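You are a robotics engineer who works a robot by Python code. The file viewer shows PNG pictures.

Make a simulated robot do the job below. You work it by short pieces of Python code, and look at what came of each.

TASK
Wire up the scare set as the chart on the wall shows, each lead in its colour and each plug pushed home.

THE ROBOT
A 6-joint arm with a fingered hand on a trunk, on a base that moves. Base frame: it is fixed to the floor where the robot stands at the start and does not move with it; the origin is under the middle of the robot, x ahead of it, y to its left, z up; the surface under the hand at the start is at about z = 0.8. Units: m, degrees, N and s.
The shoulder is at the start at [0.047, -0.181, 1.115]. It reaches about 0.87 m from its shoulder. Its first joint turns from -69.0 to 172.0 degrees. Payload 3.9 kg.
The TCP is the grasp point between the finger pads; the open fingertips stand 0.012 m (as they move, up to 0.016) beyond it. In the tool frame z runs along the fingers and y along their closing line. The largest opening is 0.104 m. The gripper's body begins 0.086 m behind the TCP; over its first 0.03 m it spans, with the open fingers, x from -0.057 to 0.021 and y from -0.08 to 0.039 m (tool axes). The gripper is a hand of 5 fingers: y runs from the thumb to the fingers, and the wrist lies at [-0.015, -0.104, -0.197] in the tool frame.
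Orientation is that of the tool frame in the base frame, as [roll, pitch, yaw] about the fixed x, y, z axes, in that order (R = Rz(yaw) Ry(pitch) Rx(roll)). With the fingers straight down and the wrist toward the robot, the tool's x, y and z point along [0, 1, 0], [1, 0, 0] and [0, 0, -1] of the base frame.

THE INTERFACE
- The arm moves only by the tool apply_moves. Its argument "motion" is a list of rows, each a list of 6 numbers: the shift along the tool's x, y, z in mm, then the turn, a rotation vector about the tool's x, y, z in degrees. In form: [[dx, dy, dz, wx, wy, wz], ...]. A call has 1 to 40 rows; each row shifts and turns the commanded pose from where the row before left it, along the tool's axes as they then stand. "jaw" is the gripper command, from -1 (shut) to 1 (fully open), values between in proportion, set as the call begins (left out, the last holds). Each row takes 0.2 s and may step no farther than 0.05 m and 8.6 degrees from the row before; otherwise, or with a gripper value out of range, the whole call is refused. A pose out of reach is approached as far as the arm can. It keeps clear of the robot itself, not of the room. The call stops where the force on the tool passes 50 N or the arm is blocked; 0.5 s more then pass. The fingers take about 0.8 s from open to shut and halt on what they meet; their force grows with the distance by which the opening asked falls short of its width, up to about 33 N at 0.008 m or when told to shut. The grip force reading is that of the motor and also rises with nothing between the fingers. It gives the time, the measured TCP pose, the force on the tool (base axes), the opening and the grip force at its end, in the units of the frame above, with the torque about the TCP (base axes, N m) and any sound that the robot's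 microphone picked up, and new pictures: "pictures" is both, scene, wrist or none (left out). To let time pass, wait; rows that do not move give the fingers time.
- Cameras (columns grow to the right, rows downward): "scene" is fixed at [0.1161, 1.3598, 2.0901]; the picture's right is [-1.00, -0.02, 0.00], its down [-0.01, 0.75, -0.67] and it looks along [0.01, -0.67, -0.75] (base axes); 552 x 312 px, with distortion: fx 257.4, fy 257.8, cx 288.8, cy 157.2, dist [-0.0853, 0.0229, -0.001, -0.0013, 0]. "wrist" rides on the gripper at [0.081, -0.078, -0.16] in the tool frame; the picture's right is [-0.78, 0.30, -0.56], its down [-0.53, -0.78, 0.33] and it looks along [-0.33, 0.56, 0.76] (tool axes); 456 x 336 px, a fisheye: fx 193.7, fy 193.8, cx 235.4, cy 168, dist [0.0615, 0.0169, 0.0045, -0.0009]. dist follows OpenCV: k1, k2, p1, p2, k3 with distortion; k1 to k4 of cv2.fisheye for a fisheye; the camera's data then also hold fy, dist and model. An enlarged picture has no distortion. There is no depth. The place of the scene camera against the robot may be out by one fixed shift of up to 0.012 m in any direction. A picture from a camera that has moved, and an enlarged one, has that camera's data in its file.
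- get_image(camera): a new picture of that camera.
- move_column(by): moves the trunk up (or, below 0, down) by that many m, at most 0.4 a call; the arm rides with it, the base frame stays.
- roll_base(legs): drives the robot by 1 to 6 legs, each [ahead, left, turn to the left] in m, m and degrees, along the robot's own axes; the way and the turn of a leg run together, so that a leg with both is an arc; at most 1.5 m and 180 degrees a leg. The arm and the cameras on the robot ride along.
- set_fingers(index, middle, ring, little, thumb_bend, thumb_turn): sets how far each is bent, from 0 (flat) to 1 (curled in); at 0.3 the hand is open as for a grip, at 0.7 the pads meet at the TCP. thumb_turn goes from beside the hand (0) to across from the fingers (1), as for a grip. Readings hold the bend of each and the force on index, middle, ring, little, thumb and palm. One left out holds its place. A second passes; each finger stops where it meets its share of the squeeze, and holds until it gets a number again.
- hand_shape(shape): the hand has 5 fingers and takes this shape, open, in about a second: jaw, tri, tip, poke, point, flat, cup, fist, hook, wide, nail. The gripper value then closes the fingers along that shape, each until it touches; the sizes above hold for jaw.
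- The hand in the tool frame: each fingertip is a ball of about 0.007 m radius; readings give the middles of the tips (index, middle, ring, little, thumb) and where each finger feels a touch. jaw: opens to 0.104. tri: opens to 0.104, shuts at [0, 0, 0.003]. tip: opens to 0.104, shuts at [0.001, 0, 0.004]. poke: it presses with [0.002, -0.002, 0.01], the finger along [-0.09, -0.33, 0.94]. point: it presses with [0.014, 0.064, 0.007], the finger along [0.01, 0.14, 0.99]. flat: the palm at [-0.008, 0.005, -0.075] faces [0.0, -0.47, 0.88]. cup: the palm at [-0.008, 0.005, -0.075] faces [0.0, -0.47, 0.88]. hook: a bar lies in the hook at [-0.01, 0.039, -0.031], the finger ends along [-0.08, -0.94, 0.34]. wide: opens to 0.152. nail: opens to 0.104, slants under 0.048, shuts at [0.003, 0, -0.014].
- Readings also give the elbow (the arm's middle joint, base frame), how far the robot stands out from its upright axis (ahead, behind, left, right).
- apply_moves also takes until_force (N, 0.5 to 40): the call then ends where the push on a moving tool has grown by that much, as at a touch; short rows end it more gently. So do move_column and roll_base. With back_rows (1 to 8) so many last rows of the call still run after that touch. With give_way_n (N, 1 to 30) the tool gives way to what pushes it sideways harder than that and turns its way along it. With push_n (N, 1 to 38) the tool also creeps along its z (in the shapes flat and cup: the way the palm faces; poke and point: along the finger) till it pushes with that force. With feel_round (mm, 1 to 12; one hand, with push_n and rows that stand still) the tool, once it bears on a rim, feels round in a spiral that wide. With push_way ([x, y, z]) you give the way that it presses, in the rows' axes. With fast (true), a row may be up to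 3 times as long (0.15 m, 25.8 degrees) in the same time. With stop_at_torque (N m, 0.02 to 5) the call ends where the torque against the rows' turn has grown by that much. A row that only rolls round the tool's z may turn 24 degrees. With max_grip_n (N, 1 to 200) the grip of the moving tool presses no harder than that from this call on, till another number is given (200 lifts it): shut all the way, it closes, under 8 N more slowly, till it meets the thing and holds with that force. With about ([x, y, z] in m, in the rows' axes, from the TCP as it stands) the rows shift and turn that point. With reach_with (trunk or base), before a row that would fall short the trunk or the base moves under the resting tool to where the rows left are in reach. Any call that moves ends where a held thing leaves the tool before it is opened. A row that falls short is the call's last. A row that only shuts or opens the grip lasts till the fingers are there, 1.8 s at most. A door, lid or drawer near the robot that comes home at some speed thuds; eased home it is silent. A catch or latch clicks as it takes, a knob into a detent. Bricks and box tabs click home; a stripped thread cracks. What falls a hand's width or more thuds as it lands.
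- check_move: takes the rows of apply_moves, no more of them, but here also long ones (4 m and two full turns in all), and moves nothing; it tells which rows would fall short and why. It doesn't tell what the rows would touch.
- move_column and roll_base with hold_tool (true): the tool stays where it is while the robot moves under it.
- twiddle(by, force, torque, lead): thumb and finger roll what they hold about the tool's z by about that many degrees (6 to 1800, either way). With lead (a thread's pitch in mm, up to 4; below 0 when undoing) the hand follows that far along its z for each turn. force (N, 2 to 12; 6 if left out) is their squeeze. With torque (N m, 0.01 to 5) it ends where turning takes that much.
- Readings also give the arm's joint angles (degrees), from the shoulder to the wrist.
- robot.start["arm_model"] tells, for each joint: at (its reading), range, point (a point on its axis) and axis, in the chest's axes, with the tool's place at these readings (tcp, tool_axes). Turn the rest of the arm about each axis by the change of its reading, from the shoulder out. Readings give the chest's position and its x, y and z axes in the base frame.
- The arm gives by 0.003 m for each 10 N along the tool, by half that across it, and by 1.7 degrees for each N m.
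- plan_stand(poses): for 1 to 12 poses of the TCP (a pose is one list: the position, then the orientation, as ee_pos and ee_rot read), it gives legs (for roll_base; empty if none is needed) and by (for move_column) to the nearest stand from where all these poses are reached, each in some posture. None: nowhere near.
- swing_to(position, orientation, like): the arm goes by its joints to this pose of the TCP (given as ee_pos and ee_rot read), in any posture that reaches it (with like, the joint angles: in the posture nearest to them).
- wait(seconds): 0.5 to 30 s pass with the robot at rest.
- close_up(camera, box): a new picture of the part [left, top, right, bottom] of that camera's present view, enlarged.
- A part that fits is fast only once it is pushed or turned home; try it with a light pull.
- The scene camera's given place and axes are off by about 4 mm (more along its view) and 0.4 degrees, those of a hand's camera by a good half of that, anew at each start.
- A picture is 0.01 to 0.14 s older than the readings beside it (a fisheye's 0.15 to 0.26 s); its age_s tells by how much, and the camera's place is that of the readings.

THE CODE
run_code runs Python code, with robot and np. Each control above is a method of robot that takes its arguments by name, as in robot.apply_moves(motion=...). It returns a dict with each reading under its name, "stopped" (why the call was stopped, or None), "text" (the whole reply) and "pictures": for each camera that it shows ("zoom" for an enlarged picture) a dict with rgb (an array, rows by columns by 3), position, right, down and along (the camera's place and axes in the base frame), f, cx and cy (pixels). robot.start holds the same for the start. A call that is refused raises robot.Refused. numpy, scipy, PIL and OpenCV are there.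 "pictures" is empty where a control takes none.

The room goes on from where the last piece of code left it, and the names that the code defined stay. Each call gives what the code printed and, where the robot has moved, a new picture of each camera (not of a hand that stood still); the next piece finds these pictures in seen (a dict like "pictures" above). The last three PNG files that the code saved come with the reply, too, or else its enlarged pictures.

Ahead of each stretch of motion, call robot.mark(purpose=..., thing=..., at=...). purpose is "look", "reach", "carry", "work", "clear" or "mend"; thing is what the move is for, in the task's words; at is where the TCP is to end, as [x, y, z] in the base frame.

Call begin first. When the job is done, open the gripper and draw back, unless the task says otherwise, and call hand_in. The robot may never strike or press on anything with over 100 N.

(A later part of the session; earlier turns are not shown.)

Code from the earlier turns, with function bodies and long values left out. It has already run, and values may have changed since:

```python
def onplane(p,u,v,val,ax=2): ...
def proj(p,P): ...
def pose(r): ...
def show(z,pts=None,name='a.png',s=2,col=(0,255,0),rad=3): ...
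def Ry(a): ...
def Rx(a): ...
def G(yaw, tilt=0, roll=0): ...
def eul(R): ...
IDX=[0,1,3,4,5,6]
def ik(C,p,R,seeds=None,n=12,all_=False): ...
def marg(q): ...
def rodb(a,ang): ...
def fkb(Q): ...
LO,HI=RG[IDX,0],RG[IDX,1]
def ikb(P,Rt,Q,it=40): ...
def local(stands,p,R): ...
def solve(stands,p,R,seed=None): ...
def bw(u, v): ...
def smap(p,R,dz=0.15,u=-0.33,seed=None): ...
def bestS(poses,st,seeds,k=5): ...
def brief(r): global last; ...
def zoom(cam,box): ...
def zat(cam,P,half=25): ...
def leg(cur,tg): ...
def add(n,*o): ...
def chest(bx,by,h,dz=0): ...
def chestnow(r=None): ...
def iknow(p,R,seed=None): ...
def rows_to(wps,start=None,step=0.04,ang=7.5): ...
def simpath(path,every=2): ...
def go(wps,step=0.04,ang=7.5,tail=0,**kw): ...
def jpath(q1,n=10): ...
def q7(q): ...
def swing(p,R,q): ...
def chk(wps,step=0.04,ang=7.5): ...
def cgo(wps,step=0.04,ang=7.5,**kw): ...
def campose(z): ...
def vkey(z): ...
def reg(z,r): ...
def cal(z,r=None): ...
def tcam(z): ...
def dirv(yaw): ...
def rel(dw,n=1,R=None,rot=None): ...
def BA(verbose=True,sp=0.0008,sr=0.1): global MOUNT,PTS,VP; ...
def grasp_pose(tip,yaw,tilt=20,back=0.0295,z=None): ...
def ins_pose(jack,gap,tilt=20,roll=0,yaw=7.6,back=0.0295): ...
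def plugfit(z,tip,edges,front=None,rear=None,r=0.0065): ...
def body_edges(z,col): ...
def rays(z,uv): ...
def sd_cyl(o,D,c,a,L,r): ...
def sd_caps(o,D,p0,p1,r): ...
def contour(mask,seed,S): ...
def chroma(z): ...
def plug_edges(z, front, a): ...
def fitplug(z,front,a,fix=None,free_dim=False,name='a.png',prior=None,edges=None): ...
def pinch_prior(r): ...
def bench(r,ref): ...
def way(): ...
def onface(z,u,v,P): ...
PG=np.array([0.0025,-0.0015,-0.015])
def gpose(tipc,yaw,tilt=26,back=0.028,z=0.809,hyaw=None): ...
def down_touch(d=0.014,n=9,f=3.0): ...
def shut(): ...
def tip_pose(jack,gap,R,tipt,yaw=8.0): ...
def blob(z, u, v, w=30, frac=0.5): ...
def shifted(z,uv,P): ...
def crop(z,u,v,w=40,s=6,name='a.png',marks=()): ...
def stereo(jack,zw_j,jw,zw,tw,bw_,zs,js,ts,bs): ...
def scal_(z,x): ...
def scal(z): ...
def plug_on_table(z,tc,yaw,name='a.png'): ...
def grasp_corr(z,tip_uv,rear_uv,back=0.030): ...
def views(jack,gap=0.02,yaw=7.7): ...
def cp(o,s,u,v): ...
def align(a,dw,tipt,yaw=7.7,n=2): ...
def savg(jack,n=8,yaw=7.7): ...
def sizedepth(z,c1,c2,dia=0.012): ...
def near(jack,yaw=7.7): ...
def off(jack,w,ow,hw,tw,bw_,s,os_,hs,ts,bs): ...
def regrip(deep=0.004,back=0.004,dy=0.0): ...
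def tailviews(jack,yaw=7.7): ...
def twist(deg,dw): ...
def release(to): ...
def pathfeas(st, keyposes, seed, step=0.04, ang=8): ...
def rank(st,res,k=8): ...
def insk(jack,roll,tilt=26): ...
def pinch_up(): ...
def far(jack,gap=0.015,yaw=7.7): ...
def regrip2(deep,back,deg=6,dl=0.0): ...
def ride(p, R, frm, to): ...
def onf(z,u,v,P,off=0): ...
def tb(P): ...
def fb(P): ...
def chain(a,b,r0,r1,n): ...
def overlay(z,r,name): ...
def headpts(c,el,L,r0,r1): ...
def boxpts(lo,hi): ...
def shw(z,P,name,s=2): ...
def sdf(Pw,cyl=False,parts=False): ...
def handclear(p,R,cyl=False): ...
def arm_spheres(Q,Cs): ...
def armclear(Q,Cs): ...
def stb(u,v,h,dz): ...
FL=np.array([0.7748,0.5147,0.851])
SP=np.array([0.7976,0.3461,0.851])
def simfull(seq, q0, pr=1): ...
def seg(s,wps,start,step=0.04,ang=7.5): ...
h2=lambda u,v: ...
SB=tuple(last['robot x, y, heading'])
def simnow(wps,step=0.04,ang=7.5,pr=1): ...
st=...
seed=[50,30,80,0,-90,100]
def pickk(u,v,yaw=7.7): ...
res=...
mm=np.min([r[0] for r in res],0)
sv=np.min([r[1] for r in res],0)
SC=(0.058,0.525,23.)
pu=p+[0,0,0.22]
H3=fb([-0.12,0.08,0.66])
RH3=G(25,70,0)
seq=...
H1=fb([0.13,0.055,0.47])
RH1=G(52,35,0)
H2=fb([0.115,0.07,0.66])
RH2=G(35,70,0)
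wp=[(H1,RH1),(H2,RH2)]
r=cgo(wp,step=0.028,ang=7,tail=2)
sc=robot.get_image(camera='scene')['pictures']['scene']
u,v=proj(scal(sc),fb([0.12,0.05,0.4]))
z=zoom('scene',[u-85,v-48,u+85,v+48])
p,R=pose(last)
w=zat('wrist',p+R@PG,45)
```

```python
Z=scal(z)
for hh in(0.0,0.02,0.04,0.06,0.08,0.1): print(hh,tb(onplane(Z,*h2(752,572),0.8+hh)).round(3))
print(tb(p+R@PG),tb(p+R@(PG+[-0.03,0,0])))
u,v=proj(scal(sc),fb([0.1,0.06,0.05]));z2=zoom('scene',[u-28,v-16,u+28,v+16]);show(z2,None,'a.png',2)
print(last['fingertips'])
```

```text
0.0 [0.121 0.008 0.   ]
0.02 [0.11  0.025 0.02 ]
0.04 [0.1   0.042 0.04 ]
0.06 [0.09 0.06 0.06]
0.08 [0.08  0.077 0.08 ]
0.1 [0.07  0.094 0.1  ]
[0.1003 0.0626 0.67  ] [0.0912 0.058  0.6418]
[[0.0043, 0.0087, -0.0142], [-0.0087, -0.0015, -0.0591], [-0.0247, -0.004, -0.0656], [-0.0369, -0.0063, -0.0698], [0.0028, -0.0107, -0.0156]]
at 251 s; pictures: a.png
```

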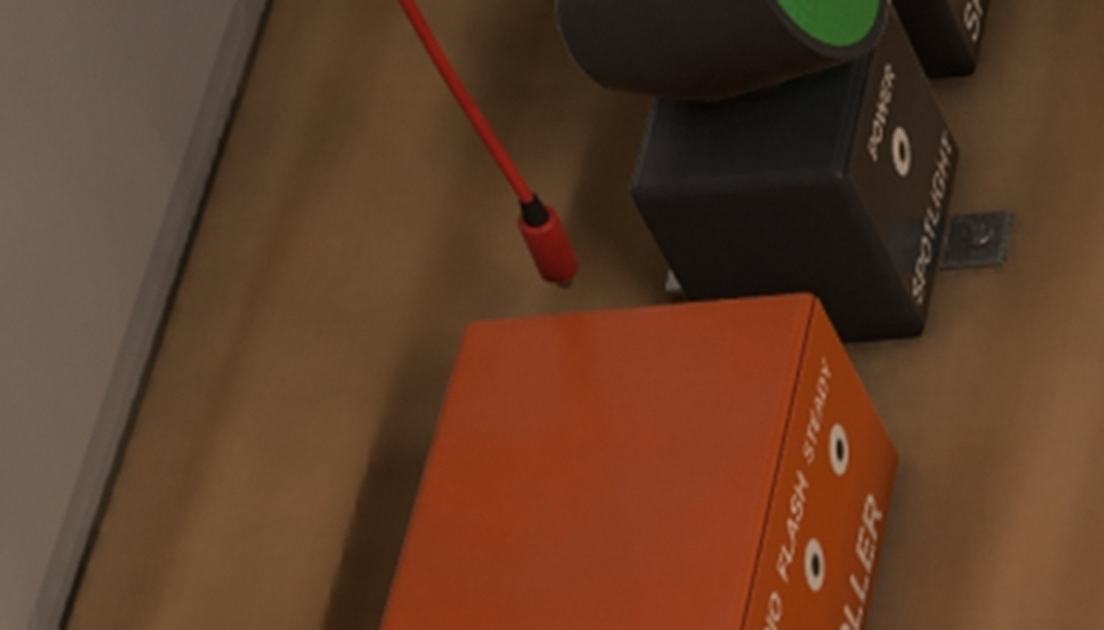

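```python
H3=fb([0.085,0.085,0.715]);RH3=G(35,75,0);H4=fb([-0.06,0.075,0.715]);RH4=G(30,85,0)
L=[(fb([-0.075,0.01,0.62]),G(25,80,0)),(fb([-0.20,0.0,0.47]),G(25,70,0)),(fb([-0.26,0.06,0.33]),G(25,55,0)),(fb([-0.22,0.13,0.18]),G(20,35,0)),(fb([-0.11,0.11,0.05]),G(12,8,0)),(fb([-0.095,0.10,0.012]),G(10,3,0))]
q0=np.array(last['joint angles'])[IDX];dzn=0.118
print('at B');seq=seg((*SB,dzn),[(H3,RH3),(H4,RH4)]+L,pose(last));q=simfull(seq,q0,3)
print('at C');seq=seg((*SC,dzn),L,(H4,RH4));q=simfull(seq,[85,10,90,-25,-100,85],2)
sc=robot.get_image(camera='scene')['pictures']['scene'];u,v=proj(scal(sc),fb([-0.18,0.08,0.0]))
z=zoom('scene',[u-60,v-34,u+60,v+34]);show(scal(z),[fb([a,b,0]) for a in np.arange(-0.4,0.01,0.1) for b in np.arange(-0.1,0.31,0.1)],'a.png',2)
```

```text
at B
Traceback (most recent call last):
  File "code159", line 4, in <module>
    print('at B');seq=seg((*SB,dzn),[(H3,RH3),(H4,RH4)]+L,pose(last));q=simfull(seq,q0,3)
                                                                        ~~~~~~~^^^^^^^^^^
  File "code140", line 7, in simfull
    C=chest(*s);Q,e,Ps=ikb((C[:3,:3].T@(np.array(p)-C[:3,3]))[None],(C[:3,:3].T@R)[None],q[None],40);q=Q[0]
                       ~~~^^^^^^^^^^^^^^^^^^^^^^^^^^^^^^^^^^^^^^^^^^^^^^^^^^^^^^^^^^^^^^^^^^^^^^^^^^
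  File "code8", line 17, in ikb
    p,R,Ps,As=fkb(Q)
              ~~~^^^
  File "code8", line 10, in fkb
    Ri=rodb(AXn[i],np.radians(Q[:,j]-q0[i]))
                                     ~~^^^
IndexError: index 6 is out of bounds for axis 0 with size 6
at 251 s; pictures: none, as the robot has not moved
```

```python
am=robot.start['arm_model']
q0=np.array(am['at'],float)
qn=np.array(last['joint angles'])[IDX];C=chestnow();pp=fkb(qn[None])[0][0];print(C[:3,:3]@pp+C[:3,3],last['ee_pos'])
print('at B');seq=seg((*SB,dzn),[(H3,RH3),(H4,RH4)]+L,pose(last));q=simfull(seq,qn,3)
print('at C');seq=seg((*SC,dzn),L,(H4,RH4));q=simfull(seq,[85,10,90,-25,-100,85],2)
sc=robot.get_image(camera='scene')['pictures']['scene'];u,v=proj(scal(sc),fb([-0.18,0.08,0.0]))
z=zoom('scene',[u-60,v-34,u+60,v+34]);show(scal(z),[fb([a,b,0]) for a in np.arange(-0.4,0.01,0.1) for b in np.arange(-0.1,0.31,0.1)],'a.png',2)
```

```text
[0.8965 0.4282 1.4666] [0.9003, 0.428, 1.4626]
at B
0 [0.079, 0.445, 46.9, 0.118] [0.099 0.076 0.689] [ 88.  31.  71. -18. -84.  88.] e0.000 sv0.103 arm 329 (156, 'wall')
3 [0.079, 0.445, 46.9, 0.118] [0.012 0.08  0.715] [ 84.  29.  92. -22. -95.  89.] e0.000 sv0.111 arm 317 (245, 'wall')
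6 [0.079, 0.445, 46.9, 0.118] [-0.065  0.053  0.683] [  74.   34.  113.  -22. -107.   92.] e0.000 sv0.076 arm 280 (324, 'wall')
8 [0.079, 0.445, 46.9, 0.118] [-0.075  0.01   0.62 ] [  47.   68.  128.    7. -113.  127.] e0.003 sv0.000 arm 293 (335, 'wall')
9 [0.079, 0.445, 46.9, 0.118] [-0.1    0.008  0.59 ] [  36.   82.  137.   18. -115.  145.] e0.034 sv0.021 arm 343 (360, 'wall')
10 [0.079, 0.445, 46.9, 0.118] [-0.125  0.006  0.56 ] [  36.   75.  144.   12. -115.  139.] e0.093 sv0.018 arm 317 (375, 'spk')
11 [0.079, 0.445, 46.9, 0.118] [-0.15   0.004  0.53 ] [  33.   73.  144.    9. -115.  138.] e0.106 sv0.016 arm 308 (363, 'spk')
12 [0.079, 0.445, 46.9, 0.118] [-0.175  0.002  0.5  ] [  43.   43.  144.  -15. -115.  103.] e0.144 sv0.017 arm 224 (355, 'spk')
13 [0.079, 0.445, 46.9, 0.118] [-0.2   0.    0.47] [  30.   49.  144.  -11. -115.  117.] e0.143 sv0.011 arm 205 (350, 'spk')
14 [0.079, 0.445, 46.9, 0.118] [-0.212  0.012  0.442] [  18.   51.  144.  -11. -115.  127.] e0.134 sv0.008 arm 194 (338, 'spk')
15 [0.079, 0.445, 46.9, 0.118] [-0.224  0.024  0.414] [   7.   52.  144.  -13. -115.  133.] e0.128 sv0.007 arm 184 (328, 'spk')
16 [0.079, 0.445, 46.9, 0.118] [-0.236  0.036  0.386] [  -1.   50.  144.  -16. -115.  134.] e0.124 sv0.010 arm 171 (321, 'spk')
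17 [0.079, 0.445, 46.9, 0.118] [-0.248  0.048  0.358] [   5.   31.  144.  -36. -115.  105.] e0.111 sv0.035 arm 106 (314, 'head')
18 [0.079, 0.445, 46.9, 0.118] [-0.26  0.06  0.33] [   9.   10.  144.  -53. -115.   85.] e0.102 sv0.060 arm 88 (310, 'head')
19 [0.079, 0.445, 46.9, 0.118] [-0.252  0.074  0.3  ] [   8.    3.  144.  -57. -115.   84.] e0.075 sv0.063 arm 102 (290, 'head')
20 [0.079, 0.445, 46.9, 0.118] [-0.244  0.088  0.27 ] [   6.   -1.  144.  -58. -111.   87.] e0.035 sv0.065 arm 116 (272, 'head')
21 [0.079, 0.445, 46.9, 0.118] [-0.236  0.102  0.24 ] [   5.   -3.  143.  -58. -109.   90.] e0.000 sv0.067 arm 127 (256, 'head')
24 [0.079, 0.445, 46.9, 0.118] [-0.198  0.126  0.154] [   7.    2.  124.  -49. -114.  101.] e0.000 sv0.098 arm 104 (199, 'head')
25 [0.079, 0.445, 46.9, 0.118] [-0.176  0.122  0.128] [   9.    7.  117.  -41. -115.  105.] e0.019 sv0.105 arm 92 (173, 'head')
26 [0.079, 0.445, 46.9, 0.118] [-0.154  0.118  0.102] [  12.   11.  109.  -34. -115.  109.] e0.029 sv0.113 arm 85 (147, 'head')
27 [0.079, 0.445, 46.9, 0.118] [-0.132  0.114  0.076] [  15.   14.  100.  -28. -115.  111.] e0.029 sv0.122 arm 85 (121, 'head')
28 [0.079, 0.445, 46.9, 0.118] [-0.11  0.11  0.05] [  19.   16.   89.  -24. -115.  112.] e0.020 sv0.126 arm 91 (100, 'head')
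29 [0.079, 0.445, 46.9, 0.118] [-0.103  0.105  0.031] [  21.   16.   83.  -21. -115.  113.] e0.009 sv0.123 arm 94 (89, 'ctl')
30 [0.079, 0.445, 46.9, 0.118] [-0.095  0.1    0.012] [  23.   17.   77.  -19. -114.  114.] e0.000 sv0.117 arm 95 (75, 'ctl')
at C
0 [0.058, 0.525, 23.0, 0.118] [-0.065  0.053  0.683] [ 77.  13. 100. -19. -93.  91.] e0.000 sv0.126 arm 331 (324, 'wall')
2 [0.058, 0.525, 23.0, 0.118] [-0.075  0.01   0.62 ] [ 66.  22. 109. -14. -95.  94.] e0.000 sv0.103 arm 278 (335, 'wall')
4 [0.058, 0.525, 23.0, 0.118] [-0.125  0.006  0.56 ] [  54.   28.  124.   -9. -105.   98.] e0.000 sv0.064 arm 230 (375, 'spk')
6 [0.058, 0.525, 23.0, 0.118] [-0.175  0.002  0.5  ] [  37.   42.  139.    1. -110.  114.] e0.000 sv0.022 arm 205 (355, 'spk')
7 [0.058, 0.525, 23.0, 0.118] [-0.2  -0.    0.47] [  24.   57.  144.    9. -109.  131.] e0.021 sv0.001 arm 239 (350, 'spk')
8 [0.058, 0.525, 23.0, 0.118] [-0.212  0.012  0.442] [  18.   57.  144.    8. -110.  133.] e0.049 sv0.000 arm 239 (338, 'spk')
9 [0.058, 0.525, 23.0, 0.118] [-0.224  0.024  0.414] [  25.   32.  144.  -11. -115.  105.] e0.036 sv0.027 arm 148 (328, 'spk')
10 [0.058, 0.525, 23.0, 0.118] [-0.236  0.036  0.386] [  25.   19.  144.  -21. -115.   92.] e0.040 sv0.040 arm 124 (321, 'spk')
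11 [0.058, 0.525, 23.0, 0.118] [-0.248  0.048  0.358] [  23.    9.  144.  -30. -112.   83.] e0.043 sv0.051 arm 117 (314, 'head')
12 [0.058, 0.525, 23.0, 0.118] [-0.26  0.06  0.33] [  19.   -0.  144.  -38. -108.   75.] e0.044 sv0.058 arm 125 (310, 'head')
13 [0.058, 0.525, 23.0, 0.118] [-0.252  0.074  0.3  ] [  17.   -8.  144.  -43. -101.   73.] e0.007 sv0.062 arm 141 (290, 'head')
14 [0.058, 0.525, 23.0, 0.118] [-0.244  0.088  0.27 ] [ 15. -13. 140. -48. -96.  73.] e0.000 sv0.071 arm 158 (272, 'head')
16 [0.058, 0.525, 23.0, 0.118] [-0.228  0.116  0.21 ] [ 12. -19. 128. -54. -90.  77.] e0.000 sv0.090 arm 166 (241, 'head')
18 [0.058, 0.525, 23.0, 0.118] [-0.198  0.126  0.154] [ 15. -15. 114. -53. -94.  85.] e0.000 sv0.117 arm 139 (199, 'head')
20 [0.058, 0.525, 23.0, 0.118] [-0.154  0.118  0.102] [  23.   -7.   94.  -46. -100.   91.] e0.000 sv0.149 arm 111 (147, 'head')
22 [0.058, 0.525, 23.0, 0.118] [-0.11  0.11  0.05] [  34.   -3.   69.  -40. -100.   97.] e0.000 sv0.121 arm 117 (100, 'head')
24 [0.058, 0.525, 23.0, 0.118] [-0.095  0.1    0.012] [ 39.  -1.  53. -37. -96. 102.] e0.000 sv0.092 arm 120 (75, 'ctl')
at 251 s; pictures: a.png
```

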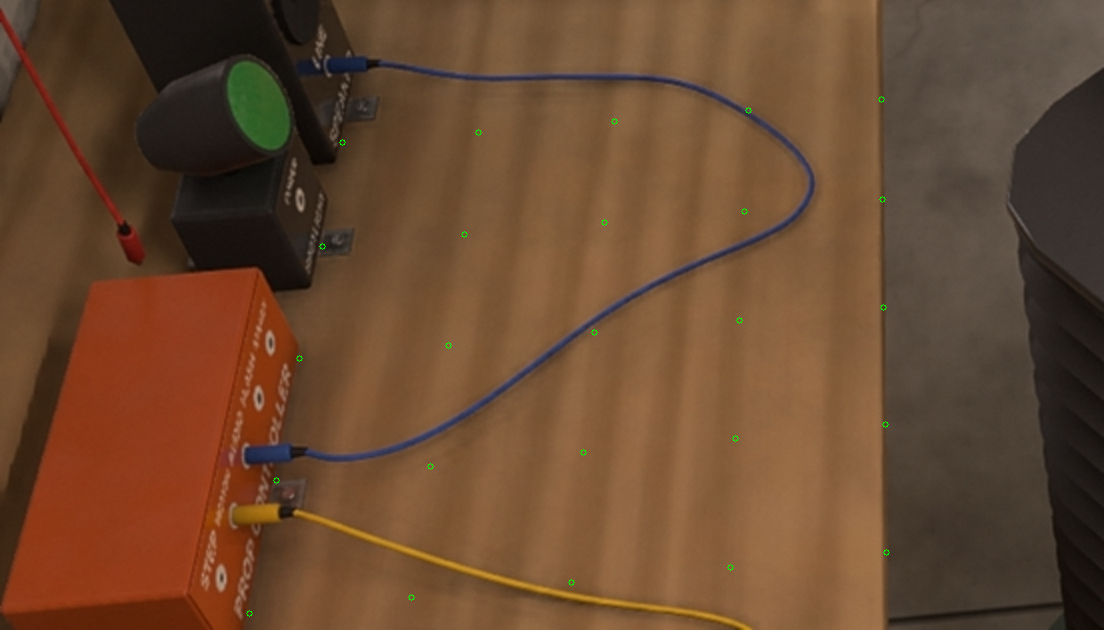

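```python
def orisearch(S4,p,seed,yaws=range(-10,61,10),tilts=range(10,101,10),rolls=(-20,0,20)):
    cand=[(y,t_,r_) for y in yaws for t_ in tilts for r_ in rolls];C=chest(*S4)
    Rt=np.array([C[:3,:3].T@G(*c_) for c_ in cand]);Pl=np.tile(C[:3,:3].T@(np.array(p)-C[:3,3]),(len(cand),1))
    Q,e,_=ikb(Pl,Rt,np.tile(np.array(seed,float),(len(cand),1)),50);m=np.minimum(Q-LO,HI-Q).min(1);m[e>1e-3]=-1
    pp,RR,Ps,As=fkb(Q);Jm=np.concatenate([np.cross(As,pp[:,None]-Ps),0.3*As],2);sv=np.linalg.svd(Jm,compute_uv=False)[:,-1]
    sc_=np.minimum(m/10,sv/0.05);o=np.argsort(-sc_)[:4]
    print(tb(p).round(2),[(cand[i],int(m[i]),float(sv[i].round(2))) for i in o])
for S in((0.058,0.525,23.),(0.037,0.552,24.),(0.03,0.5,24)):
    print(S)
    for pt,sd in(([-0.06,-0.01,0.62],[66,22,109,-14,-95,94]),([-0.15,0.01,0.50],[50,22,125,-14,-95,94]),([-0.21,0.09,0.38],[30,0,130,-30,-95,80]),([-0.24,0.18,0.26],[20,-10,125,-50,-95,80]),([-0.22,0.22,0.14],[20,-15,110,-50,-95,85]),([-0.14,0.22,0.01],[40,-10,60,-40,-95,100])):
        orisearch((*S,dzn),fb(pt),sd)
```

```text
(0.058, 0.525, 23.0)
[-0.06 -0.01  0.62] [((0, 80, 0), 26, 0.14), ((0, 70, -20), 31, 0.13), ((-10, 80, 0), 26, 0.13), ((10, 70, -20), 30, 0.13)]
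[-0.15  0.01  0.5 ] [((-10, 90, 0), 25, 0.13), ((-10, 80, -20), 26, 0.13), ((-10, 100, 0), 27, 0.12), ((-10, 70, -20), 24, 0.14)]
[-0.21  0.09  0.38] [((0, 100, -20), 17, 0.09), ((10, 100, -20), 17, 0.07), ((-10, 100, -20), 13, 0.11), ((10, 90, -20), 13, 0.07)]
[-0.24  0.18  0.26] [((30, 90, -20), 8, 0.05), ((20, 90, -20), 6, 0.07), ((60, 80, -20), 6, 0.04), ((50, 80, -20), 5, 0.04)]
[-0.22  0.22  0.14] [((60, 100, -20), 21, 0.12), ((60, 90, 20), 16, 0.12), ((60, 80, 0), 15, 0.1), ((60, 40, 20), 15, 0.08)]
[-0.14  0.22  0.01] [((60, 50, 20), 25, 0.13), ((60, 60, 20), 25, 0.12), ((60, 40, 20), 23, 0.13), ((60, 30, 20), 22, 0.14)]
(0.037, 0.552, 24.0)
[-0.06 -0.01  0.62] [((0, 80, 0), 28, 0.13), ((10, 60, -20), 26, 0.13), ((0, 70, -20), 33, 0.13), ((0, 100, 20), 32, 0.13)]
[-0.15  0.01  0.5 ] [((-10, 100, 20), 26, 0.13), ((-10, 70, -20), 25, 0.14), ((-10, 90, 0), 29, 0.13), ((-10, 80, -20), 32, 0.13)]
[-0.21  0.09  0.38] [((-10, 100, -20), 23, 0.11), ((0, 100, -20), 23, 0.1), ((0, 90, -20), 20, 0.1), ((0, 100, 0), 18, 0.1)]
[-0.24  0.18  0.26] [((20, 90, -20), 12, 0.07), ((30, 90, -20), 11, 0.06), ((60, 100, -20), 9, 0.05), ((10, 90, -20), 9, 0.09)]
[-0.22  0.22  0.14] [((60, 90, 20), 21, 0.11), ((60, 100, -20), 28, 0.09), ((50, 80, 20), 18, 0.11), ((60, 70, 0), 18, 0.1)]
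[-0.14  0.22  0.01] [((60, 30, 20), 29, 0.14), ((60, 40, 20), 31, 0.13), ((50, 40, 20), 26, 0.13), ((60, 20, 20), 26, 0.14)]
(0.03, 0.5, 24)
[-0.06 -0.01  0.62] [((20, 60, -20), 27, 0.13), ((10, 80, 0), 29, 0.13), ((0, 90, 20), 26, 0.13), ((10, 60, -20), 28, 0.13)]
[-0.15  0.01  0.5 ] [((0, 70, -20), 25, 0.13), ((0, 80, 0), 26, 0.13), ((0, 100, 20), 25, 0.13), ((-10, 80, -20), 25, 0.13)]
[-0.21  0.09  0.38] [((0, 100, -20), 17, 0.1), ((10, 100, -20), 21, 0.08), ((20, 100, 0), 14, 0.07), ((-10, 100, -20), 14, 0.12)]
[-0.24  0.18  0.26] [((30, 90, -20), 11, 0.05), ((60, 80, -20), 9, 0.06), ((60, 100, 0), 14, 0.05), ((60, 90, 0), 8, 0.07)]
[-0.22  0.22  0.14] [((60, 100, -20), 20, 0.11), ((60, 70, 20), 18, 0.1), ((60, 50, 20), 18, 0.09), ((60, 60, 20), 17, 0.1)]
[-0.14  0.22  0.01] [((60, 50, 20), 24, 0.13), ((60, 60, 20), 24, 0.12), ((60, 40, 20), 23, 0.14), ((60, 30, 20), 21, 0.15)]
at 251 s; pictures: none, as the robot has not moved
```

```python
SC=(0.04,0.522,24.)
H3=fb([0.085,0.082,0.72]);RH3=G(32,75,0);H4=fb([-0.045,0.075,0.72]);RH4=G(22,82,-3)
L=[(fb([-0.05,0.0,0.63]),G(10,80,-6)),(fb([-0.155,-0.005,0.50]),G(0,80,-12)),(fb([-0.195,0.05,0.38]),G(4,80,-18)),(fb([-0.20,0.11,0.24]),G(18,62,-6)),(fb([-0.15,0.115,0.11]),G(18,30,0)),(fb([-0.09,0.10,0.03]),G(12,2,0))]
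seq=seg((*SB,dzn),[(H3,RH3),(H4,RH4)],pose(last))+[((*(np.array(SB)+(np.array(SC)-SB)*t),dzn),H4,RH4) for t in(0.33,0.66,1)]+seg((*SC,dzn),L,(H4,RH4));q=simfull(seq,qn,1)
```

```text
0 [0.079, 0.445, 46.9, 0.118] [0.099 0.075 0.691] [ 89.  30.  70. -21. -84.  88.] e0.000 sv0.103 arm 329 (157, 'wall')
1 [0.079, 0.445, 46.9, 0.118] [0.085 0.082 0.72 ] [ 92.  27.  69. -25. -84.  89.] e0.000 sv0.105 arm 342 (172, 'wall')
2 [0.079, 0.445, 46.9, 0.118] [0.052 0.08  0.72 ] [ 89.  27.  79. -28. -89.  89.] e0.000 sv0.114 arm 339 (206, 'wall')
3 [0.079, 0.445, 46.9, 0.118] [0.02  0.078 0.72 ] [ 86.  26.  86. -31. -92.  88.] e0.000 sv0.119 arm 331 (239, 'wall')
4 [0.079, 0.445, 46.9, 0.118] [-0.012  0.077  0.72 ] [ 84.  24.  93. -35. -95.  87.] e0.000 sv0.121 arm 328 (273, 'wall')
5 [0.079, 0.445, 46.9, 0.118] [-0.045  0.075  0.72 ] [ 83.  22.  99. -40. -98.  85.] e0.000 sv0.122 arm 329 (306, 'wall')
6 [0.066, 0.471, 39.343, 0.118] [-0.045  0.075  0.72 ] [ 83.  17.  95. -38. -94.  87.] e0.000 sv0.130 arm 346 (306, 'wall')
7 [0.053, 0.496, 31.786, 0.118] [-0.045  0.075  0.72 ] [ 84.  12.  89. -35. -89.  89.] e0.000 sv0.134 arm 367 (306, 'wall')
8 [0.04, 0.522, 24.0, 0.118] [-0.045  0.075  0.72 ] [ 85.   7.  83. -33. -84.  91.] e0.000 sv0.134 arm 375 (306, 'wall')
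9 [0.04, 0.522, 24.0, 0.118] [-0.047  0.05   0.69 ] [ 80.   9.  87. -35. -84.  92.] e0.000 sv0.134 arm 346 (309, 'wall')
10 [0.04, 0.522, 24.0, 0.118] [-0.048  0.025  0.66 ] [ 75.  12.  90. -36. -83.  93.] e0.000 sv0.133 arm 318 (312, 'wall')
11 [0.04, 0.522, 24.0, 0.118] [-0.05 -0.    0.63] [ 69.  14.  92. -38. -83.  95.] e0.000 sv0.131 arm 291 (315, 'wall')
12 [0.04, 0.522, 24.0, 0.118] [-0.071 -0.001  0.604] [ 64.  14.  99. -40. -84.  95.] e0.000 sv0.130 arm 261 (337, 'wall')
13 [0.04, 0.522, 24.0, 0.118] [-0.092 -0.002  0.578] [ 58.  14. 105. -43. -85.  95.] e0.000 sv0.126 arm 231 (357, 'wall')
14 [0.04, 0.522, 24.0, 0.118] [-0.113 -0.003  0.552] [ 52.  14. 110. -46. -86.  96.] e0.000 sv0.122 arm 203 (366, 'spk')
15 [0.04, 0.522, 24.0, 0.118] [-0.134 -0.004  0.526] [ 46.  13. 115. -49. -86.  96.] e0.000 sv0.117 arm 176 (354, 'spk')
16 [0.04, 0.522, 24.0, 0.118] [-0.155 -0.005  0.5  ] [ 40.  13. 119. -53. -86.  98.] e0.000 sv0.112 arm 152 (345, 'spk')
17 [0.04, 0.522, 24.0, 0.118] [-0.165  0.009  0.47 ] [ 34.  10. 122. -56. -82.  99.] e0.000 sv0.111 arm 132 (331, 'spk')
18 [0.04, 0.522, 24.0, 0.118] [-0.175  0.022  0.44 ] [ 27.   6. 124. -60. -77. 101.] e0.000 sv0.110 arm 124 (317, 'head')
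19 [0.04, 0.522, 24.0, 0.118] [-0.185  0.036  0.41 ] [ 21.   2. 125. -64. -72. 103.] e0.000 sv0.108 arm 131 (302, 'head')
20 [0.04, 0.522, 24.0, 0.118] [-0.195  0.05   0.38 ] [ 14.  -2. 125. -68. -66. 107.] e0.000 sv0.104 arm 142 (290, 'head')
21 [0.04, 0.522, 24.0, 0.118] [-0.196  0.065  0.345] [ 12.  -6. 126. -66. -65. 105.] e0.000 sv0.102 arm 150 (274, 'head')
22 [0.04, 0.522, 24.0, 0.118] [-0.198  0.08   0.31 ] [  9. -10. 126. -64. -65. 104.] e0.000 sv0.100 arm 159 (256, 'head')
23 [0.04, 0.522, 24.0, 0.118] [-0.199  0.095  0.275] [  7. -12. 125. -61. -65. 102.] e0.000 sv0.099 arm 169 (241, 'head')
24 [0.04, 0.522, 24.0, 0.118] [-0.2   0.11  0.24] [  5. -14. 124. -58. -65. 101.] e0.000 sv0.100 arm 174 (229, 'head')
25 [0.04, 0.522, 24.0, 0.118] [-0.19   0.111  0.214] [  7. -13. 120. -56. -71.  99.] e0.000 sv0.107 arm 162 (210, 'head')
26 [0.04, 0.522, 24.0, 0.118] [-0.18   0.112  0.188] [ 10. -11. 116. -53. -77.  98.] e0.000 sv0.114 arm 150 (192, 'head')
27 [0.04, 0.522, 24.0, 0.118] [-0.17   0.113  0.162] [ 13.  -9. 111. -50. -82.  97.] e0.000 sv0.122 arm 137 (175, 'head')
28 [0.04, 0.522, 24.0, 0.118] [-0.16   0.114  0.136] [ 16.  -7. 105. -47. -86.  96.] e0.000 sv0.130 arm 125 (159, 'head')
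29 [0.04, 0.522, 24.0, 0.118] [-0.15   0.115  0.11 ] [ 19.  -5.  99. -45. -90.  96.] e0.000 sv0.138 arm 115 (146, 'head')
30 [0.04, 0.522, 24.0, 0.118] [-0.135  0.111  0.09 ] [ 24.  -3.  89. -42. -94.  96.] e0.000 sv0.144 arm 109 (127, 'head')
31 [0.04, 0.522, 24.0, 0.118] [-0.12   0.108  0.07 ] [ 29.  -1.  79. -40. -96.  97.] e0.000 sv0.135 arm 110 (109, 'head')
32 [0.04, 0.522, 24.0, 0.118] [-0.105  0.104  0.05 ] [ 36.  -0.  66. -38. -97.  98.] e0.000 sv0.115 arm 122 (93, 'head')
33 [0.04, 0.522, 24.0, 0.118] [-0.09  0.1   0.03] [ 44.   1.  48. -36. -96. 100.] e0.000 sv0.083 arm 126 (71, 'ctl')
at 251 s; pictures: none, as the robot has not moved
```

```python
robot.mark(purpose='carry',thing='red lead',at=fb([-0.10,0.10,0.0]).tolist())
r=cgo([(H3,RH3,0.025),(fb([0.0,0.078,0.72]),G(26,80,-2),0.025),(H4,RH4,0.016)])
assert r['opening']>0.003 and r['stopped'] is None
r=brief(robot.roll_base(legs=[leg(last['robot x, y, heading'],SC)],hold_tool=True))
sc=robot.get_image(camera='scene')['pictures']['scene'];u,v=proj(scal(sc),fb([-0.06,0.05,0.35]))
z=zoom('scene',[u-95,v-54,u+95,v+54]);show(z,None,'b.png',2)
p,R=pose(last);w=zat('wrist',p+R@PG,45);show(cal(w),None,'a.png',2)
L[-1]=(fb([-0.10,0.10,0.025]),G(12,2,0));print(chk(L,0.034))
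```

```text
stop None | t 253.0 pos [0.7431, 0.4163, 1.5204] rot [158.6, -81.2, 43.0] F [0.5, 0.1, -0.6] T [-0.03, 0.01, 0.01] open 0.0057 grip 20.3
   q [83.9, 21.0, 0.0, 100.3, -41.6, -98.4, 82.8] base [0.0789, 0.4452, 46.9] ff [17.2, 0.1, 0.0, 0.1, 17.5, 0.0] trunk [-0.342, 0.115]
    ['touch: [[0.0031, 0.0053, -0.0123], -, -, -, [0.004, -0.007, -0.0119]]', "joints allow a turn about the tool's z of: [30.0, -70.0]"]
   err mm [0.1 1.9 0.4] deg [-0.26  0.11 -0.18]
stop None | t 256.9 pos [0.7441, 0.4242, 1.5193] rot [162.7, -81.3, 39.8] F [0.4, -0.8, -0.5] T [0.01, 0.0, -0.01] open 0.0057 grip 20.2
   q [85.6, 5.5, 0.0, 85.0, -33.8, -85.7, 89.7] base [0.0429, 0.5233, 24.6] ff [17.2, 0.1, 0.0, 0.0, 17.6, 0.0] trunk [-0.344, 0.113]
    ['touch: [[0.0026, 0.0049, -0.0118], -, -, -, [0.0039, -0.0059, -0.0121]]']
would fall short: row 15, 16, 17, 18, 19 (row 15: the arm would meet the robot's body; short by 0.005 m and 1.0 degrees; another posture of the arm reaches the last pose; with reach_with the robot looks for a place from which the rows are in reach)
fingertips at the last pose, as now bent (base frame): [[0.693, 0.424, 0.839], [0.676, 0.431, 0.884], [0.658, 0.43, 0.889], [0.646, 0.429, 0.894], [0.686, 0.443, 0.84]]
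0 [0.745 0.403 1.497] [ 81.   8.  88. -34. -85.  90.] 0.0 elbow z 1.208
1 [0.746 0.382 1.475] [ 77.  11.  91. -35. -85.  91.] 0.0 elbow z 1.186
2 [0.747 0.361 1.452] [ 73.  13.  93. -36. -85.  93.] 0.0 elbow z 1.165
3 [0.748 0.339 1.43 ] [ 69.  16.  95. -37. -84.  95.] 0.0 elbow z 1.144
4 [0.727 0.336 1.404] [ 63.  16. 101. -40. -86.  95.] 0.0 elbow z 1.114
5 [0.707 0.332 1.378] [ 58.  16. 107. -42. -87.  95.] 0.0 elbow z 1.085
6 [0.686 0.328 1.352] [ 52.  16. 112. -45. -88.  95.] 0.0 elbow z 1.057
7 [0.665 0.324 1.326] [ 46.  15. 117. -48. -88.  96.] 0.0 elbow z 1.03
8 [0.645 0.32  1.3  ] [ 40.  14. 121. -52. -87.  97.] 0.0 elbow z 1.005
9 [0.635 0.33  1.276] [ 35.  12. 123. -55. -85.  98.] 0.0 elbow z 0.983
10 [0.626 0.34  1.252] [ 29.   9. 125. -57. -81. 100.] 0.0 elbow z 0.963
11 [0.616 0.35  1.228] [ 24.   6. 127. -61. -77. 102.] 0.0 elbow z 0.946
12 [0.607 0.36  1.204] [ 19.   3. 127. -64. -72. 104.] 0.0 elbow z 0.932
13 [0.598 0.37  1.18 ] [ 13.  -0. 127. -68. -67. 107.] 0.0 elbow z 0.921
14 [0.595 0.381 1.152] [ 11.  -4. 128. -66. -66. 106.] 0.0 elbow z 0.918
15 [0.592 0.393 1.124] [  9.  -7. 128. -65. -66. 104.] 0.0 elbow z 0.917
16 [0.59  0.405 1.096] [  7. -10. 127. -63. -65. 103.] 0.0 elbow z 0.918
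17 [0.587 0.417 1.068] [  5. -12. 127. -61. -65. 102.] 0.0 elbow z 0.918
18 [0.585 0.428 1.04 ] [  4. -14. 126. -58. -65. 101.] 0.0 elbow z 0.919
19 [0.594 0.431 1.014] [  6. -12. 122. -56. -71.  99.] 0.0 elbow z 0.919
20 [0.604 0.433 0.988] [  9. -10. 118. -53. -77.  98.] 0.0 elbow z 0.919
21 [0.614 0.435 0.962] [ 12.  -8. 113. -50. -82.  97.] 0.0 elbow z 0.921
22 [0.624 0.438 0.936] [ 15.  -6. 107. -47. -87.  96.] 0.0 elbow z 0.925
23 [0.634 0.44  0.91 ] [ 18.  -4. 101. -44. -90.  96.] 0.0 elbow z 0.93
24 [0.646 0.438 0.889] [ 22.  -2.  92. -42. -94.  96.] 0.0 elbow z 0.94
25 [0.659 0.436 0.867] [ 27.  -1.  82. -40. -97.  96.] 0.0 elbow z 0.953
26 [0.672 0.434 0.846] [ 33.   0.  70. -38. -98.  97.] 0.0 elbow z 0.971
27 [0.685 0.432 0.825] [ 40.   1.  55. -36. -98.  99.] 0.0 elbow z 0.997
False
at 258 s; pictures: scene, wrist, b.png, a.png
```

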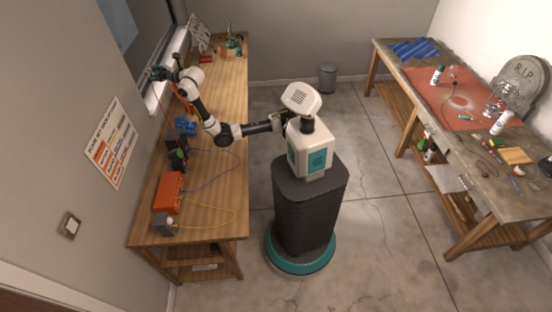

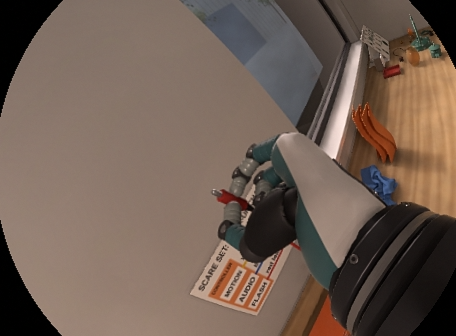

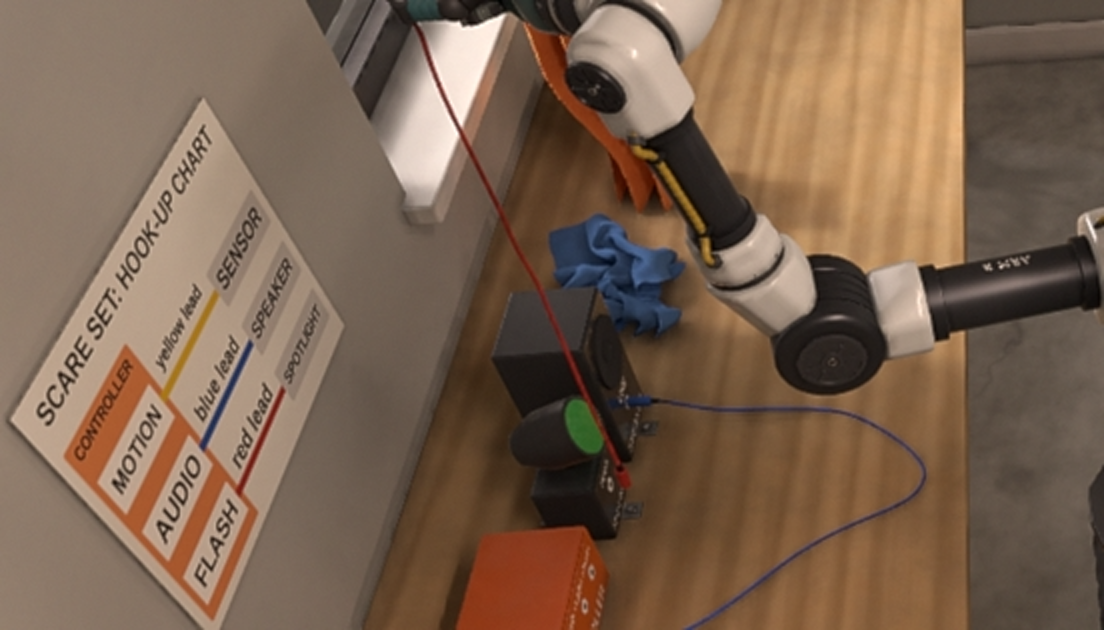

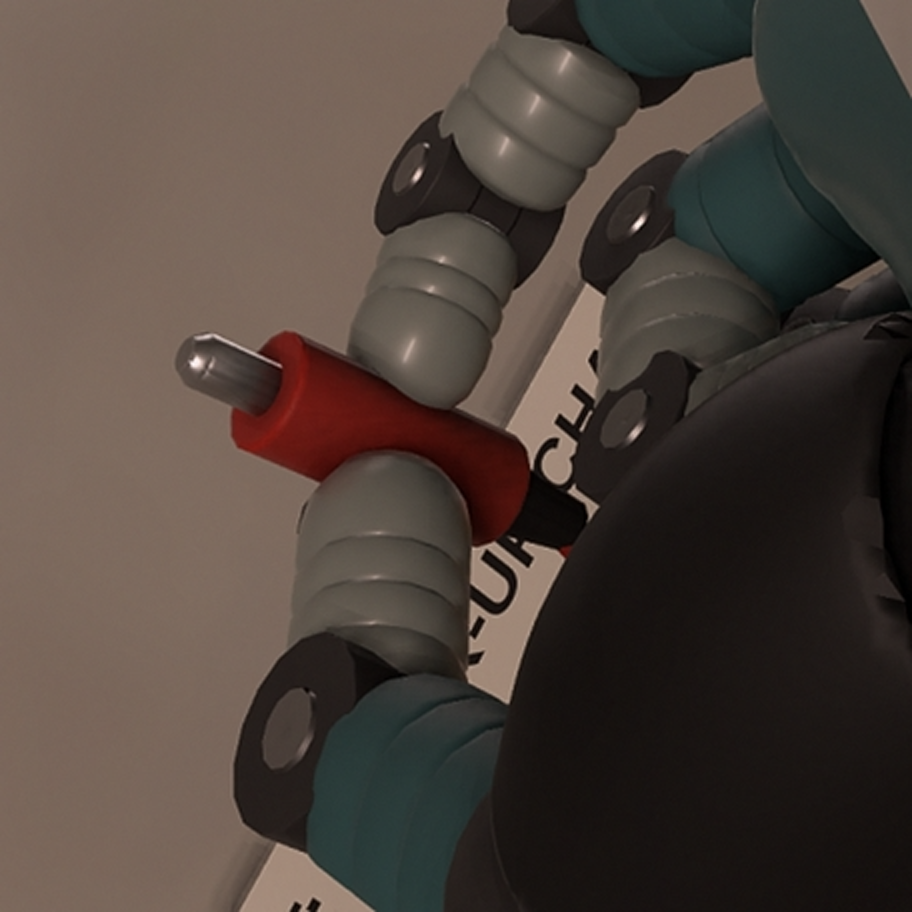

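```python
def mk(a,b,c_): return [(fb([-0.05,0.0,0.63]),G(10,80,-6)),(fb([-0.155,-0.015,0.50]),G(0,80,-8)),a,b,c_,(fb([-0.10,0.10,0.025]),G(12,2,0))]
V=[mk((fb([-0.19,0.02,0.38]),G(6,75,-8)),(fb([-0.195,0.075,0.24]),G(18,55,0)),(fb([-0.16,0.10,0.11]),G(16,28,0))),
   mk((fb([-0.185,0.02,0.38]),G(10,75,-5)),(fb([-0.19,0.07,0.24]),G(20,55,3)),(fb([-0.16,0.10,0.11]),G(16,28,0))),
   mk((fb([-0.18,0.03,0.38]),G(12,80,-5)),(fb([-0.185,0.09,0.24]),G(25,55,3)),(fb([-0.155,0.11,0.11]),G(16,28,0)))]
for Lx in V:
    rows,path=rows_to(Lx,step=0.034);print(len(rows),robot.check_move(motion=rows)['text'][:200]);simnow(Lx,0.034,pr=4)
```

```text
27 every row is in reach
fingertips at the last pose, as now bent (base frame): [[0.693, 0.424, 0.839], [0.676, 0.432, 0.884], [0.658, 0.43, 0.889], [0.646, 0.429, 0.894], [0.686, 0.443, 0.84]]
0 [-0.044  0.063  0.697] [ 81.   8.  88. -34. -85.  90.] e0.000 sv0.135 arm 353 (307, 'wall')
4 [-0.071 -0.003  0.604] [ 64.  16. 101. -39. -86.  95.] e0.000 sv0.127 arm 259 (337, 'wall')
8 [-0.155 -0.015  0.5  ] [ 41.  17. 121. -49. -91. 100.] e0.000 sv0.101 arm 156 (343, 'spk')
12 [-0.19  0.02  0.38] [ 18.   9. 131. -52. -84. 106.] e0.000 sv0.090 arm 127 (285, 'head')
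16 [-0.194  0.064  0.268] [ 11.   0. 130. -45. -85. 100.] e0.000 sv0.092 arm 144 (227, 'head')
20 [-0.174  0.09   0.162] [ 13.  -2. 114. -44. -91.  96.] e0.000 sv0.119 arm 127 (174, 'head')
24 [-0.13   0.1    0.068] [ 27.  -0.  83. -39. -99.  96.] e0.000 sv0.140 arm 105 (117, 'head')
26 [-0.1    0.1    0.025] [ 40.   1.  55. -36. -98.  99.] e0.000 sv0.096 arm 129 (80, 'ctl')
27 every row is in reach
fingertips at the last pose, as now bent (base frame): [[0.693, 0.424, 0.839], [0.675, 0.431, 0.883], [0.658, 0.43, 0.889], [0.646, 0.429, 0.893], [0.686, 0.443, 0.84]]
0 [-0.044  0.063  0.697] [ 81.   8.  88. -34. -85.  90.] e0.000 sv0.135 arm 353 (307, 'wall')
4 [-0.071 -0.003  0.604] [ 64.  16. 101. -39. -86.  95.] e0.000 sv0.127 arm 259 (337, 'wall')
8 [-0.155 -0.015  0.5  ] [ 41.  17. 121. -49. -91. 100.] e0.000 sv0.101 arm 156 (343, 'spk')
12 [-0.185  0.02   0.38 ] [ 18.  13. 133. -44. -87. 108.] e0.000 sv0.078 arm 128 (282, 'spk')
16 [-0.189  0.06   0.268] [ 10.   6. 132. -38. -88. 102.] e0.000 sv0.084 arm 142 (221, 'head')
20 [-0.172  0.088  0.162] [ 14.  -1. 115. -41. -92.  96.] e0.000 sv0.117 arm 125 (171, 'head')
24 [-0.13   0.1    0.068] [ 27.  -0.  83. -39. -99.  96.] e0.000 sv0.140 arm 105 (117, 'head')
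26 [-0.1    0.1    0.025] [ 40.   1.  55. -36. -98.  99.] e0.000 sv0.096 arm 129 (80, 'ctl')
26 every row is in reach
fingertips at the last pose, as now bent (base frame): [[0.693, 0.424, 0.839], [0.675, 0.432, 0.884], [0.658, 0.43, 0.889], [0.646, 0.429, 0.893], [0.686, 0.443, 0.84]]
0 [-0.044  0.063  0.697] [ 81.   8.  88. -34. -85.  90.] e0.000 sv0.135 arm 353 (307, 'wall')
4 [-0.071 -0.003  0.604] [ 64.  16. 101. -39. -86.  95.] e0.000 sv0.127 arm 259 (337, 'wall')
8 [-0.155 -0.015  0.5  ] [ 41.  17. 121. -49. -91. 100.] e0.000 sv0.101 arm 156 (343, 'spk')
12 [-0.18  0.03  0.38] [ 14.  13. 132. -46. -79. 113.] e0.000 sv0.080 arm 135 (279, 'head')
16 [-0.184  0.078  0.268] [ 10.   4. 132. -36. -85. 100.] e0.000 sv0.084 arm 144 (217, 'head')
20 [-0.162  0.105  0.142] [ 16.  -3. 109. -43. -92.  95.] e0.000 sv0.126 arm 121 (160, 'head')
24 [-0.114  0.102  0.046] [ 33.   1.  70. -38. -99.  97.] e0.000 sv0.122 arm 114 (101, 'head')
25 [-0.1    0.1    0.025] [ 40.   1.  55. -36. -98.  99.] e0.000 sv0.096 arm 129 (80, 'ctl')
at 258 s; pictures: scene, wrist
```

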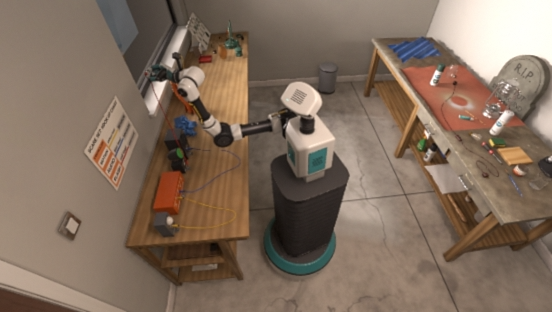

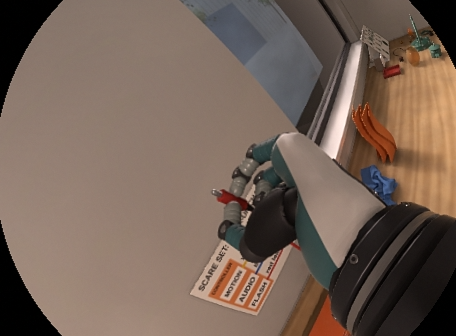

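```python
Lx=V[0];Lx=[(fb([-0.055,0.01,0.635]),Lx[0][1],0.018),(fb([-0.16,-0.02,0.51]),Lx[1][1],0.024)]+Lx[2:-1]+[(*Lx[-1],0.024)]
print(len(rows_to(Lx,step=0.032)[0]))
robot.mark(purpose='carry',thing='red lead',at=fb([-0.10,0.10,0.0]).tolist())
r=cgo(Lx,step=0.032)
sc=robot.get_image(camera='scene')['pictures']['scene'];u,v=proj(scal(sc),fb([-0.16,0.05,0.0]))
z=zoom('scene',[u-55,v-31,u+55,v+31]);show(z,None,'b.png',2)
p,R=pose(last);w=zat('wrist',p+R@PG,45);show(cal(w),None,'a.png',2)
```

```text
34
stop None | t 264.8 pos [0.687, 0.4324, 0.8267] rot [-179.9, -1.9, 12.0] F [0.4, -0.4, -0.1] T [-0.01, 0.0, -0.04] open 0.0057 grip 20.4
   q [40.0, 1.2, 0.0, 56.0, -36.1, -98.7, 98.4] base [0.043, 0.5232, 24.6] ff [15.6, 0.0, 0.0, 0.0, 16.9, 0.1] trunk [-0.344, 0.113]
    ['touch: [[0.0064, 0.0042, -0.0117], -, -, -, [0.0046, -0.0063, -0.0122]]', "joints allow a turn about the tool's z of: [40.0, -190.0]"]
   err mm [1.9 0.6 1.7] deg [0.08 0.12 0.  ]
at 265 s; pictures: scene, wrist, b.png, a.png
```

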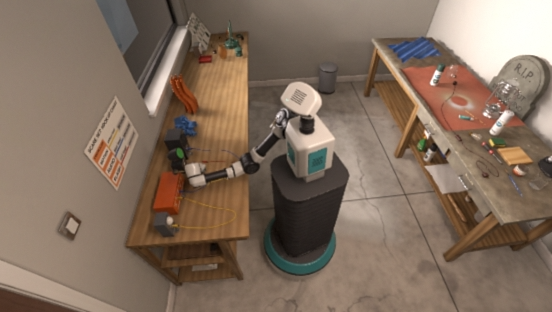

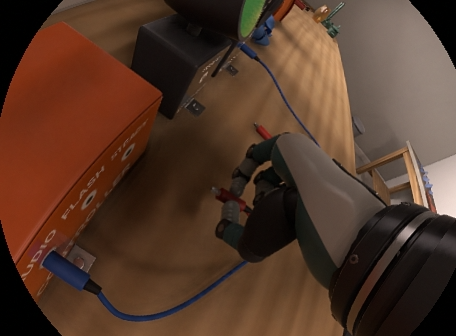

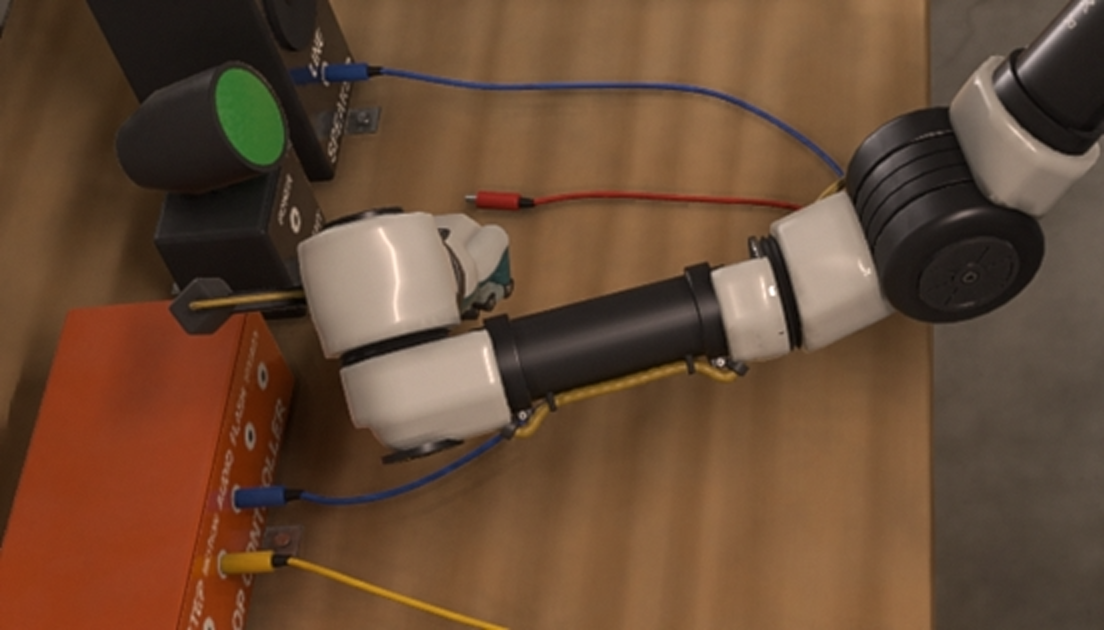

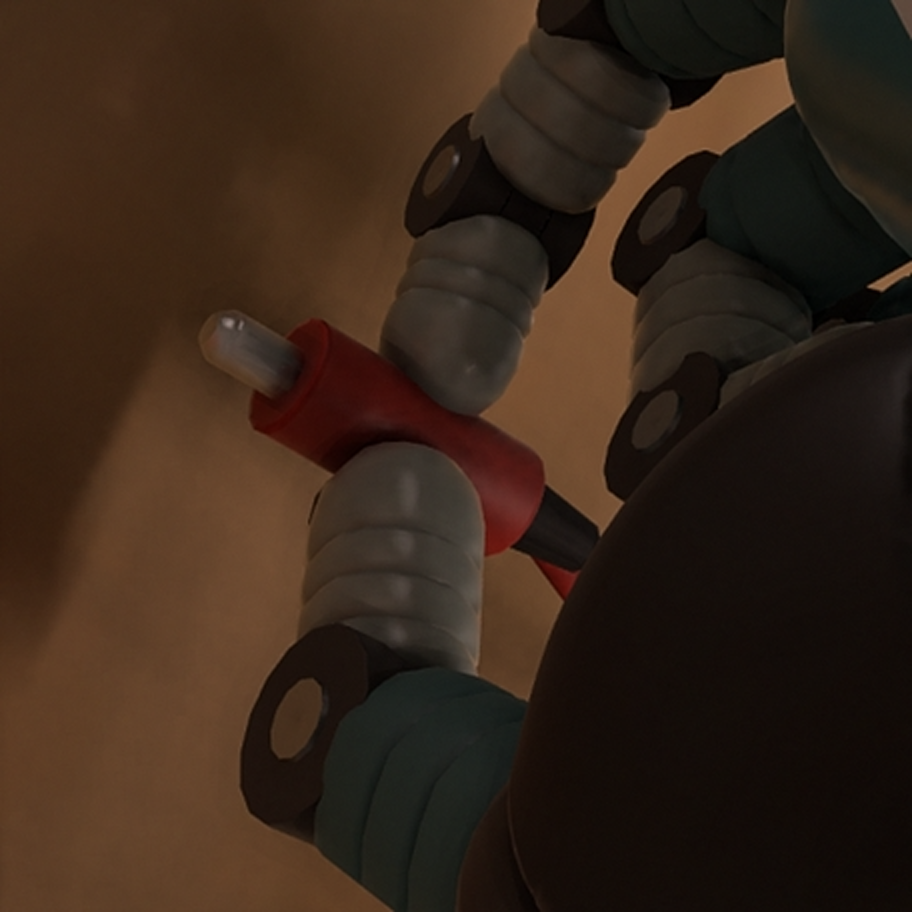

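```python
robot.mark(purpose='carry',thing='red lead plug',at=[0.687,0.432,0.794])
r=brief(robot.apply_moves(motion=rel([0,0,-0.02],2)+rel([0,0,-0.016],8),until_force=2.5));print(r['fingertips'])
p,R=pose(last);w=zat('wrist',p+R@PG,45);show(cal(w),None,'a.png',2);print(tb(p+R@PG))
```

```text
stop stopped in row 10: the force on the tool changed by as much as was asked; the commanded pose now lies on the row's line, as far along as the tool got | t 267.6 pos [0.6881, 0.4312, 0.7946] rot [-179.9, -2.2, 12.0] F [-0.8, -0.1, 0.6] T [0.02, 0.01, -0.03] open 0.0059 grip 20.3
   q [39.8, 1.3, 0.0, 50.6, -35.7, -93.9, 101.8] base [0.043, 0.5232, 24.6] ff [17.3, 0.0, 0.0, 0.1, 17.9, 0.0] trunk [-0.344, 0.113]
    ['touch: [[0.0064, 0.0045, -0.012], -, -, -, [0.0075, -0.0065, -0.0117]]', "joints allow a turn about the tool's z of: [30.0, -190.0]"]
[[0.0049, 0.0081, -0.0139], [-0.0087, -0.0015, -0.0591], [-0.0247, -0.004, -0.0656], [-0.0369, -0.0063, -0.0698], [0.006, -0.0115, -0.0159]]
[-0.0953  0.1006  0.0097]
at 268 s; pictures: scene, wrist, a.png
```

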